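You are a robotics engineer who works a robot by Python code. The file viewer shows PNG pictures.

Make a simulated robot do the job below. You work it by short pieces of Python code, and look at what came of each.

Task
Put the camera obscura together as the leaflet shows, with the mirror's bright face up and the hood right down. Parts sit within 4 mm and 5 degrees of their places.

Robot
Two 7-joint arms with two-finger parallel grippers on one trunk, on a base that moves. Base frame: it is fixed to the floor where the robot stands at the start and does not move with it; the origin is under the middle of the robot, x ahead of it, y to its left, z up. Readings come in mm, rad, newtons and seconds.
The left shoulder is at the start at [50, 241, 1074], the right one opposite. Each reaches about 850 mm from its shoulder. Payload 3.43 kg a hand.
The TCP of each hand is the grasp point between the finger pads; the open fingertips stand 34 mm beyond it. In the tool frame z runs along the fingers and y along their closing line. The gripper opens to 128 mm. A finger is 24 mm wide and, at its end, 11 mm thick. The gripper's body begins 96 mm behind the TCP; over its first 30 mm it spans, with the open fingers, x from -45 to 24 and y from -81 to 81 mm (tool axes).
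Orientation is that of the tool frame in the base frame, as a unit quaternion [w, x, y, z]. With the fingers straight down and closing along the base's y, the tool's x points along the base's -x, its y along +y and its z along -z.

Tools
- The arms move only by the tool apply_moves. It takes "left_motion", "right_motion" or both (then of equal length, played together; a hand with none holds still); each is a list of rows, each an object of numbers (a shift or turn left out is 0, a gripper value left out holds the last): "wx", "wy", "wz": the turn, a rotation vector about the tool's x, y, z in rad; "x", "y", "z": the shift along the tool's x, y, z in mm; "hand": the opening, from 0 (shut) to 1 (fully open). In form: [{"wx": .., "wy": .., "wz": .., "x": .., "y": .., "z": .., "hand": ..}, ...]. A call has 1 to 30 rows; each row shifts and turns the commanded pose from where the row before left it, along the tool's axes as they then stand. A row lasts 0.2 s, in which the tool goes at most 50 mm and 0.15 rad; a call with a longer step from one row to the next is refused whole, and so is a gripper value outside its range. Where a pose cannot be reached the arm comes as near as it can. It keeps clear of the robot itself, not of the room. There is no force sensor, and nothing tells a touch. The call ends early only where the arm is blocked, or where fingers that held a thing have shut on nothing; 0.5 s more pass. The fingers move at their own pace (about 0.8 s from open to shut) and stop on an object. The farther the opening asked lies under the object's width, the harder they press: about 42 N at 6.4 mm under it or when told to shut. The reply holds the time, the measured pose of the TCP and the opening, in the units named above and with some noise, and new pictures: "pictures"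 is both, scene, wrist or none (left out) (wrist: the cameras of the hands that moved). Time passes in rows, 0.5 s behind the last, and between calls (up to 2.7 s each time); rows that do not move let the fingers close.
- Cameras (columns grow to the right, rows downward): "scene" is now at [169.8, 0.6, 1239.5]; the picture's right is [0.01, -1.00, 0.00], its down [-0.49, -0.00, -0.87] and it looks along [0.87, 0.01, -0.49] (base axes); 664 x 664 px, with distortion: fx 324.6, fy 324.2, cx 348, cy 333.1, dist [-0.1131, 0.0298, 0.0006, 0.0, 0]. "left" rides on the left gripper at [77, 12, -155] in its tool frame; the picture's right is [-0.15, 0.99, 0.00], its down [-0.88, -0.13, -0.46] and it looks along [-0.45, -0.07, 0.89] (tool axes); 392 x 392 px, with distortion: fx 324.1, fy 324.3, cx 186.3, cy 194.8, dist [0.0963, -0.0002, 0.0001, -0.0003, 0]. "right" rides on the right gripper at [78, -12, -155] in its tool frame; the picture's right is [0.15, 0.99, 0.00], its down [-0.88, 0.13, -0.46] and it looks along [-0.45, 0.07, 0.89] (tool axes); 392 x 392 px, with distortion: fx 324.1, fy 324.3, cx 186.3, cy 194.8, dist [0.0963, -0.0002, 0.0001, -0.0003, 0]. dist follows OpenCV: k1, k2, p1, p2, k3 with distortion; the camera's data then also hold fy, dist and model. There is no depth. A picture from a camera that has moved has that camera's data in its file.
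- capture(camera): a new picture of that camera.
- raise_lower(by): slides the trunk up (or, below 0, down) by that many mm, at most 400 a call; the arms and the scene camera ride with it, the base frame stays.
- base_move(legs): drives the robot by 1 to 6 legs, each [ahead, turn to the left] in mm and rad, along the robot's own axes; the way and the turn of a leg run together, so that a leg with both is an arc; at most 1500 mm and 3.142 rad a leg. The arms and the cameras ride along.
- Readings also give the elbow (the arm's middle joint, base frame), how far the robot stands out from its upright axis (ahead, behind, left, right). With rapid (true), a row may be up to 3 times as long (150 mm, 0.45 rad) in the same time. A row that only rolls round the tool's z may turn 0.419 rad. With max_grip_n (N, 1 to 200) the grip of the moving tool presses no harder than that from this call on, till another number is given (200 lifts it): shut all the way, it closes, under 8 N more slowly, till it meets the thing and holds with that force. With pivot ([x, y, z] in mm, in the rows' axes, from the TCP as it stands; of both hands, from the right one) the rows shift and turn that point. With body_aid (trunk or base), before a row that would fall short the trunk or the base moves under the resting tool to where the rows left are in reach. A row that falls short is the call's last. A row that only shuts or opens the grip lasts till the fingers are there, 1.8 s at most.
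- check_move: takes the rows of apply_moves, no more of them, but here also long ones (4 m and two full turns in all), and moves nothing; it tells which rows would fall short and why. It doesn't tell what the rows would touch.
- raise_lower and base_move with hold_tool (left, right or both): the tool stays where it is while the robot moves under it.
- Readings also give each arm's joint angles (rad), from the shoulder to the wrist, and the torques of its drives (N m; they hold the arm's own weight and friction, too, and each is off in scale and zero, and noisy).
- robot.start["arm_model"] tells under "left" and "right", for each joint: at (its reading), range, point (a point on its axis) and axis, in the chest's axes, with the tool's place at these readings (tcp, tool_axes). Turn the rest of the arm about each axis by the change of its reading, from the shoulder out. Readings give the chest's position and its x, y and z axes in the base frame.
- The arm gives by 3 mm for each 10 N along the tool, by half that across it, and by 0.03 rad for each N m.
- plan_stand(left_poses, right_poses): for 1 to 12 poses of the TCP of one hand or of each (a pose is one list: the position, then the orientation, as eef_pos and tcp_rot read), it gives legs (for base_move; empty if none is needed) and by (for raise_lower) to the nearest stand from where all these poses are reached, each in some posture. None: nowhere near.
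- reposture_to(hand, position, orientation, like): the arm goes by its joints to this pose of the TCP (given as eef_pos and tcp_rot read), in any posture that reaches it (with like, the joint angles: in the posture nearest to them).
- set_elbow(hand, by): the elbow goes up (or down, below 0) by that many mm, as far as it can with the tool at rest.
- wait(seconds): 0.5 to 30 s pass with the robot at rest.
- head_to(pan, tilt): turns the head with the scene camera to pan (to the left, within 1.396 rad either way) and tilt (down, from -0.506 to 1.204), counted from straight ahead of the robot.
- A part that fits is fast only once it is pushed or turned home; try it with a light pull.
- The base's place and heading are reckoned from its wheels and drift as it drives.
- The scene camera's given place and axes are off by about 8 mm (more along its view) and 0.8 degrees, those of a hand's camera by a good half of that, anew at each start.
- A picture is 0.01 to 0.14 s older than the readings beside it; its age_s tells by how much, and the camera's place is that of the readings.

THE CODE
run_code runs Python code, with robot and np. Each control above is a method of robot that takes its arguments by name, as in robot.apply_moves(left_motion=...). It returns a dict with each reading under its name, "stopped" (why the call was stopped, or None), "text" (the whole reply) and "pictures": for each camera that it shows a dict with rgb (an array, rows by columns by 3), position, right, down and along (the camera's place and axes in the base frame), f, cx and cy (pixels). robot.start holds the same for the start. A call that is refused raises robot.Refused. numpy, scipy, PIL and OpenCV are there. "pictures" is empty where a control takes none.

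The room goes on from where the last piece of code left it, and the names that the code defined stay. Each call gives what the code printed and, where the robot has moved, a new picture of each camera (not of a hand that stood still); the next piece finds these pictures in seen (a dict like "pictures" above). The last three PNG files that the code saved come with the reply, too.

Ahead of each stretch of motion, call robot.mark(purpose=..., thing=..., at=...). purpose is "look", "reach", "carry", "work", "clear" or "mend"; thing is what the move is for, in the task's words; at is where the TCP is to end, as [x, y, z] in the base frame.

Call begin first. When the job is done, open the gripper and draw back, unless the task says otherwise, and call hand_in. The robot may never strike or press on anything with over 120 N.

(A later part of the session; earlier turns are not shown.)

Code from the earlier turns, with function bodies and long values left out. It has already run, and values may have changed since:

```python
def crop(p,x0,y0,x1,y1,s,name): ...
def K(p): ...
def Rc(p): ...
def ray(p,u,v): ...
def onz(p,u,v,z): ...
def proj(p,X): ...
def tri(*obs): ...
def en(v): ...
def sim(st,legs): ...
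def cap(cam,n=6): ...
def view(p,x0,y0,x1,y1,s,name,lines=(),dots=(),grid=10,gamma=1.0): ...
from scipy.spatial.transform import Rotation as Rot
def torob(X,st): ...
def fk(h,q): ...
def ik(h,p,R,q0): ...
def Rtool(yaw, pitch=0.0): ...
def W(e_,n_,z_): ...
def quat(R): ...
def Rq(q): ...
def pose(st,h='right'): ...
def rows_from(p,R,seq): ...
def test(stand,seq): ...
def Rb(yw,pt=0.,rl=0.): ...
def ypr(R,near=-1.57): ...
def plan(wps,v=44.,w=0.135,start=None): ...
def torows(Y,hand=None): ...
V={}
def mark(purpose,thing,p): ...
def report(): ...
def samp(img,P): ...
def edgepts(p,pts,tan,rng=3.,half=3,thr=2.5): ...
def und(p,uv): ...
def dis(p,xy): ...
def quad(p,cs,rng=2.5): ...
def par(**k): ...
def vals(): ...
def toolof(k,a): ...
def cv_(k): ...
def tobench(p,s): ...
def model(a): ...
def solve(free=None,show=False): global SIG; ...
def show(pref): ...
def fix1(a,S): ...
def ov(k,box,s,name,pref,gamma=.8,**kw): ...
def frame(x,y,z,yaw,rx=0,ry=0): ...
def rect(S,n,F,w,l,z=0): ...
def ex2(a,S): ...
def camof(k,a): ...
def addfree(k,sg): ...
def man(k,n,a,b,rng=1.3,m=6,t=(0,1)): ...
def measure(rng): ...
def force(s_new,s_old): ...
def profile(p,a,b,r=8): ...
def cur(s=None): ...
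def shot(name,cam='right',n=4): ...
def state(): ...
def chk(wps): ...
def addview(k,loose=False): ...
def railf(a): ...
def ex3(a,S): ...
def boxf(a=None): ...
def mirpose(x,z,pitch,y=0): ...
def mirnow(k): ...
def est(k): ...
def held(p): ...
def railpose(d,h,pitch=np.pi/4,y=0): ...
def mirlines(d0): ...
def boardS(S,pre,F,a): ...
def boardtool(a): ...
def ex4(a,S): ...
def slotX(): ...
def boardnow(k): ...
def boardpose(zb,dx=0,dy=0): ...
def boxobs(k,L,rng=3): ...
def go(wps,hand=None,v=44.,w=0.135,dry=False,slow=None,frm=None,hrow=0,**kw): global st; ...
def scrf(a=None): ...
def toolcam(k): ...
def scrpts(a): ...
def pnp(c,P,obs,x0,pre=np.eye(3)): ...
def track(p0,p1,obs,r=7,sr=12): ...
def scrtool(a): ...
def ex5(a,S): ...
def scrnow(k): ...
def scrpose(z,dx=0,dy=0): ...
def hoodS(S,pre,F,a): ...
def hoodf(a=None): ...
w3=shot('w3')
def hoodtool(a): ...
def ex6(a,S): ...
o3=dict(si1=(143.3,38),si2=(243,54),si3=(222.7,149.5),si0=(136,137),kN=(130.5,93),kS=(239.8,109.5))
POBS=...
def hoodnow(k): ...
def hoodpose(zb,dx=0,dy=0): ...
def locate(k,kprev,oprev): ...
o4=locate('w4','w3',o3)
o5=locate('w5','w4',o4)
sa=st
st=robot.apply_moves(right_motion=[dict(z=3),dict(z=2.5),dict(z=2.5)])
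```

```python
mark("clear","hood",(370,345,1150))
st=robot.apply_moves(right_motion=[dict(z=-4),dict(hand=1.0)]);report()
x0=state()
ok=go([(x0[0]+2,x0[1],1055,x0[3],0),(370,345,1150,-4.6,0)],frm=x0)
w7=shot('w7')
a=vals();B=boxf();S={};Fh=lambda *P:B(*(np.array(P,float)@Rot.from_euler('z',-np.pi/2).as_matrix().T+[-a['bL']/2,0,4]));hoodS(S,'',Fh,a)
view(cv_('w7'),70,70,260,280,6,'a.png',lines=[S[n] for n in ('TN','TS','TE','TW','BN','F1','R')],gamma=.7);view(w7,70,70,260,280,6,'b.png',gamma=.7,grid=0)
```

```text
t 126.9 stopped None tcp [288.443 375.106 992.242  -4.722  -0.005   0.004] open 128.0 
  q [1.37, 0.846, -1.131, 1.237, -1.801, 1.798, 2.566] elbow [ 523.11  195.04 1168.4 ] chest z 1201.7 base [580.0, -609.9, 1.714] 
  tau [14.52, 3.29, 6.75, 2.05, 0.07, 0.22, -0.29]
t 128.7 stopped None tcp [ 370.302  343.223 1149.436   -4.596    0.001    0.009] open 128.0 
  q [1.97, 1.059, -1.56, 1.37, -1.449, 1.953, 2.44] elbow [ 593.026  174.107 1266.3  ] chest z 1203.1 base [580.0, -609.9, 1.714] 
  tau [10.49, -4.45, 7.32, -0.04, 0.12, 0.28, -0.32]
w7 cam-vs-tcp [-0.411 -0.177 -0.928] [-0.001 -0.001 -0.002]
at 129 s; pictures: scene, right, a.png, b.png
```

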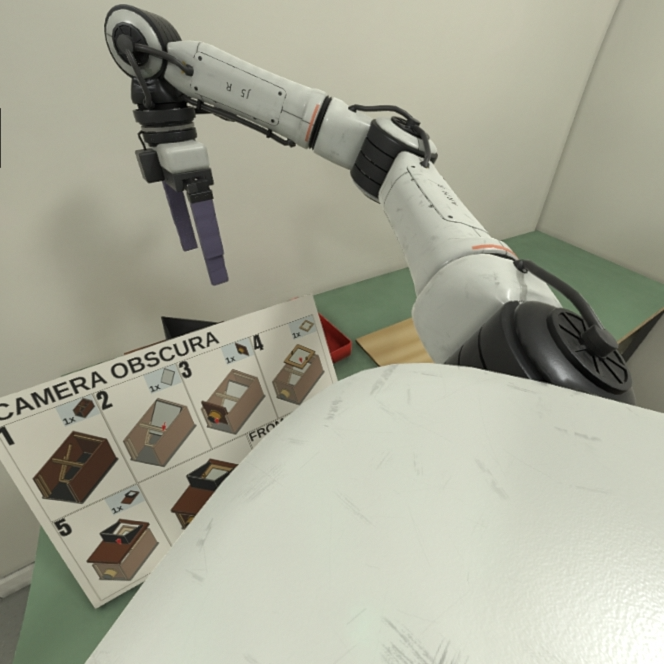

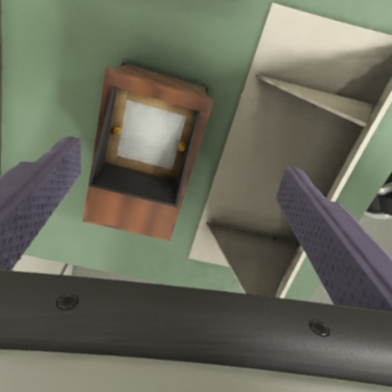

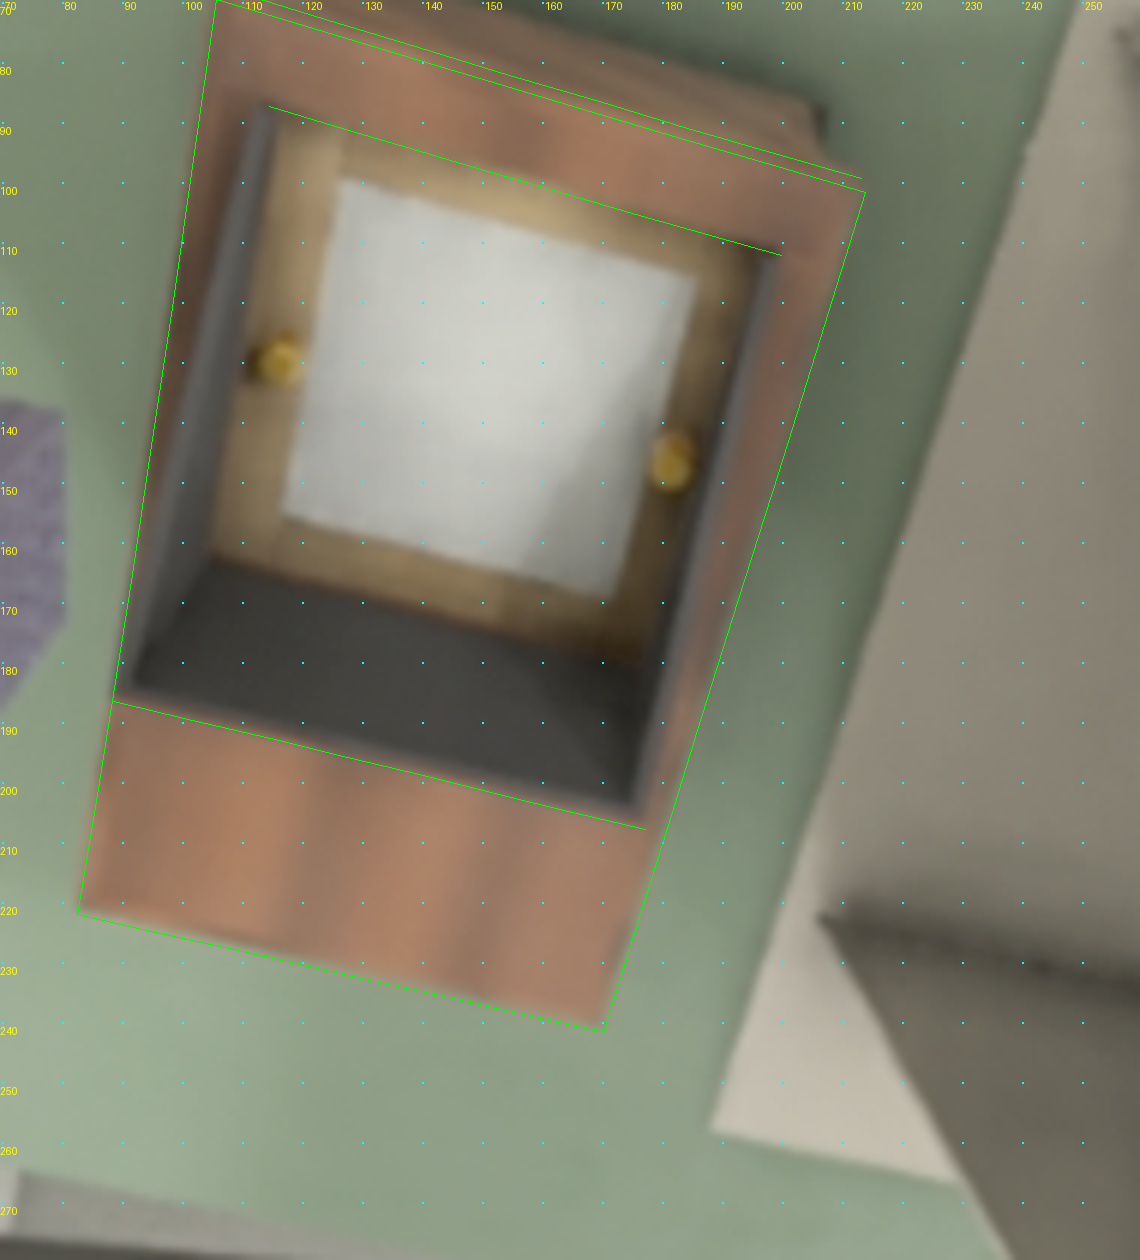

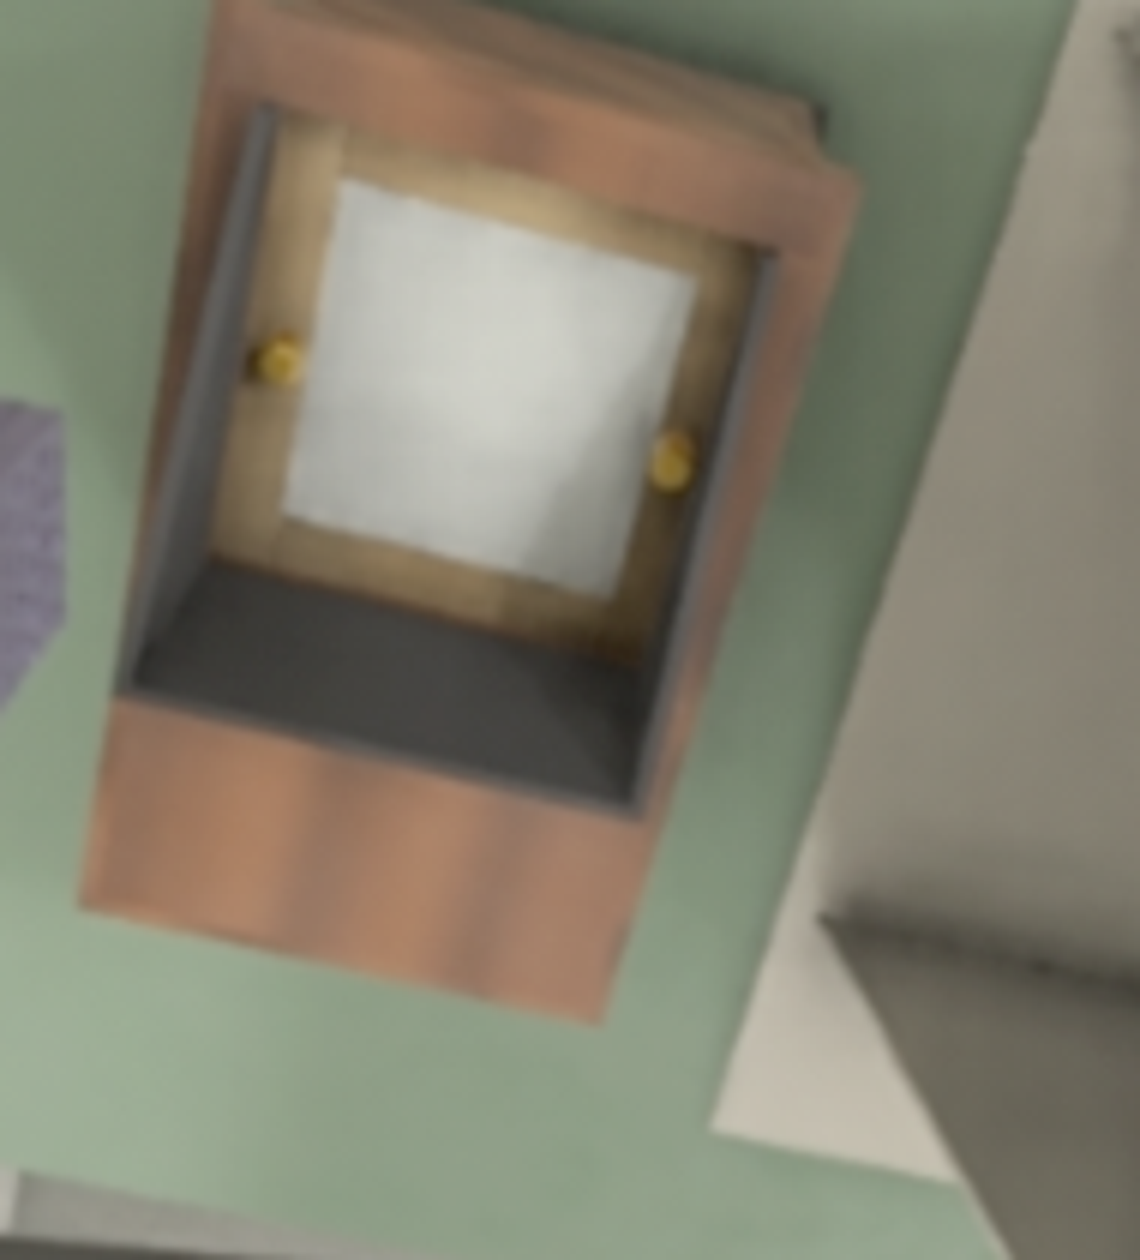

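Request:
hand_in()

```text
Handed in.
```

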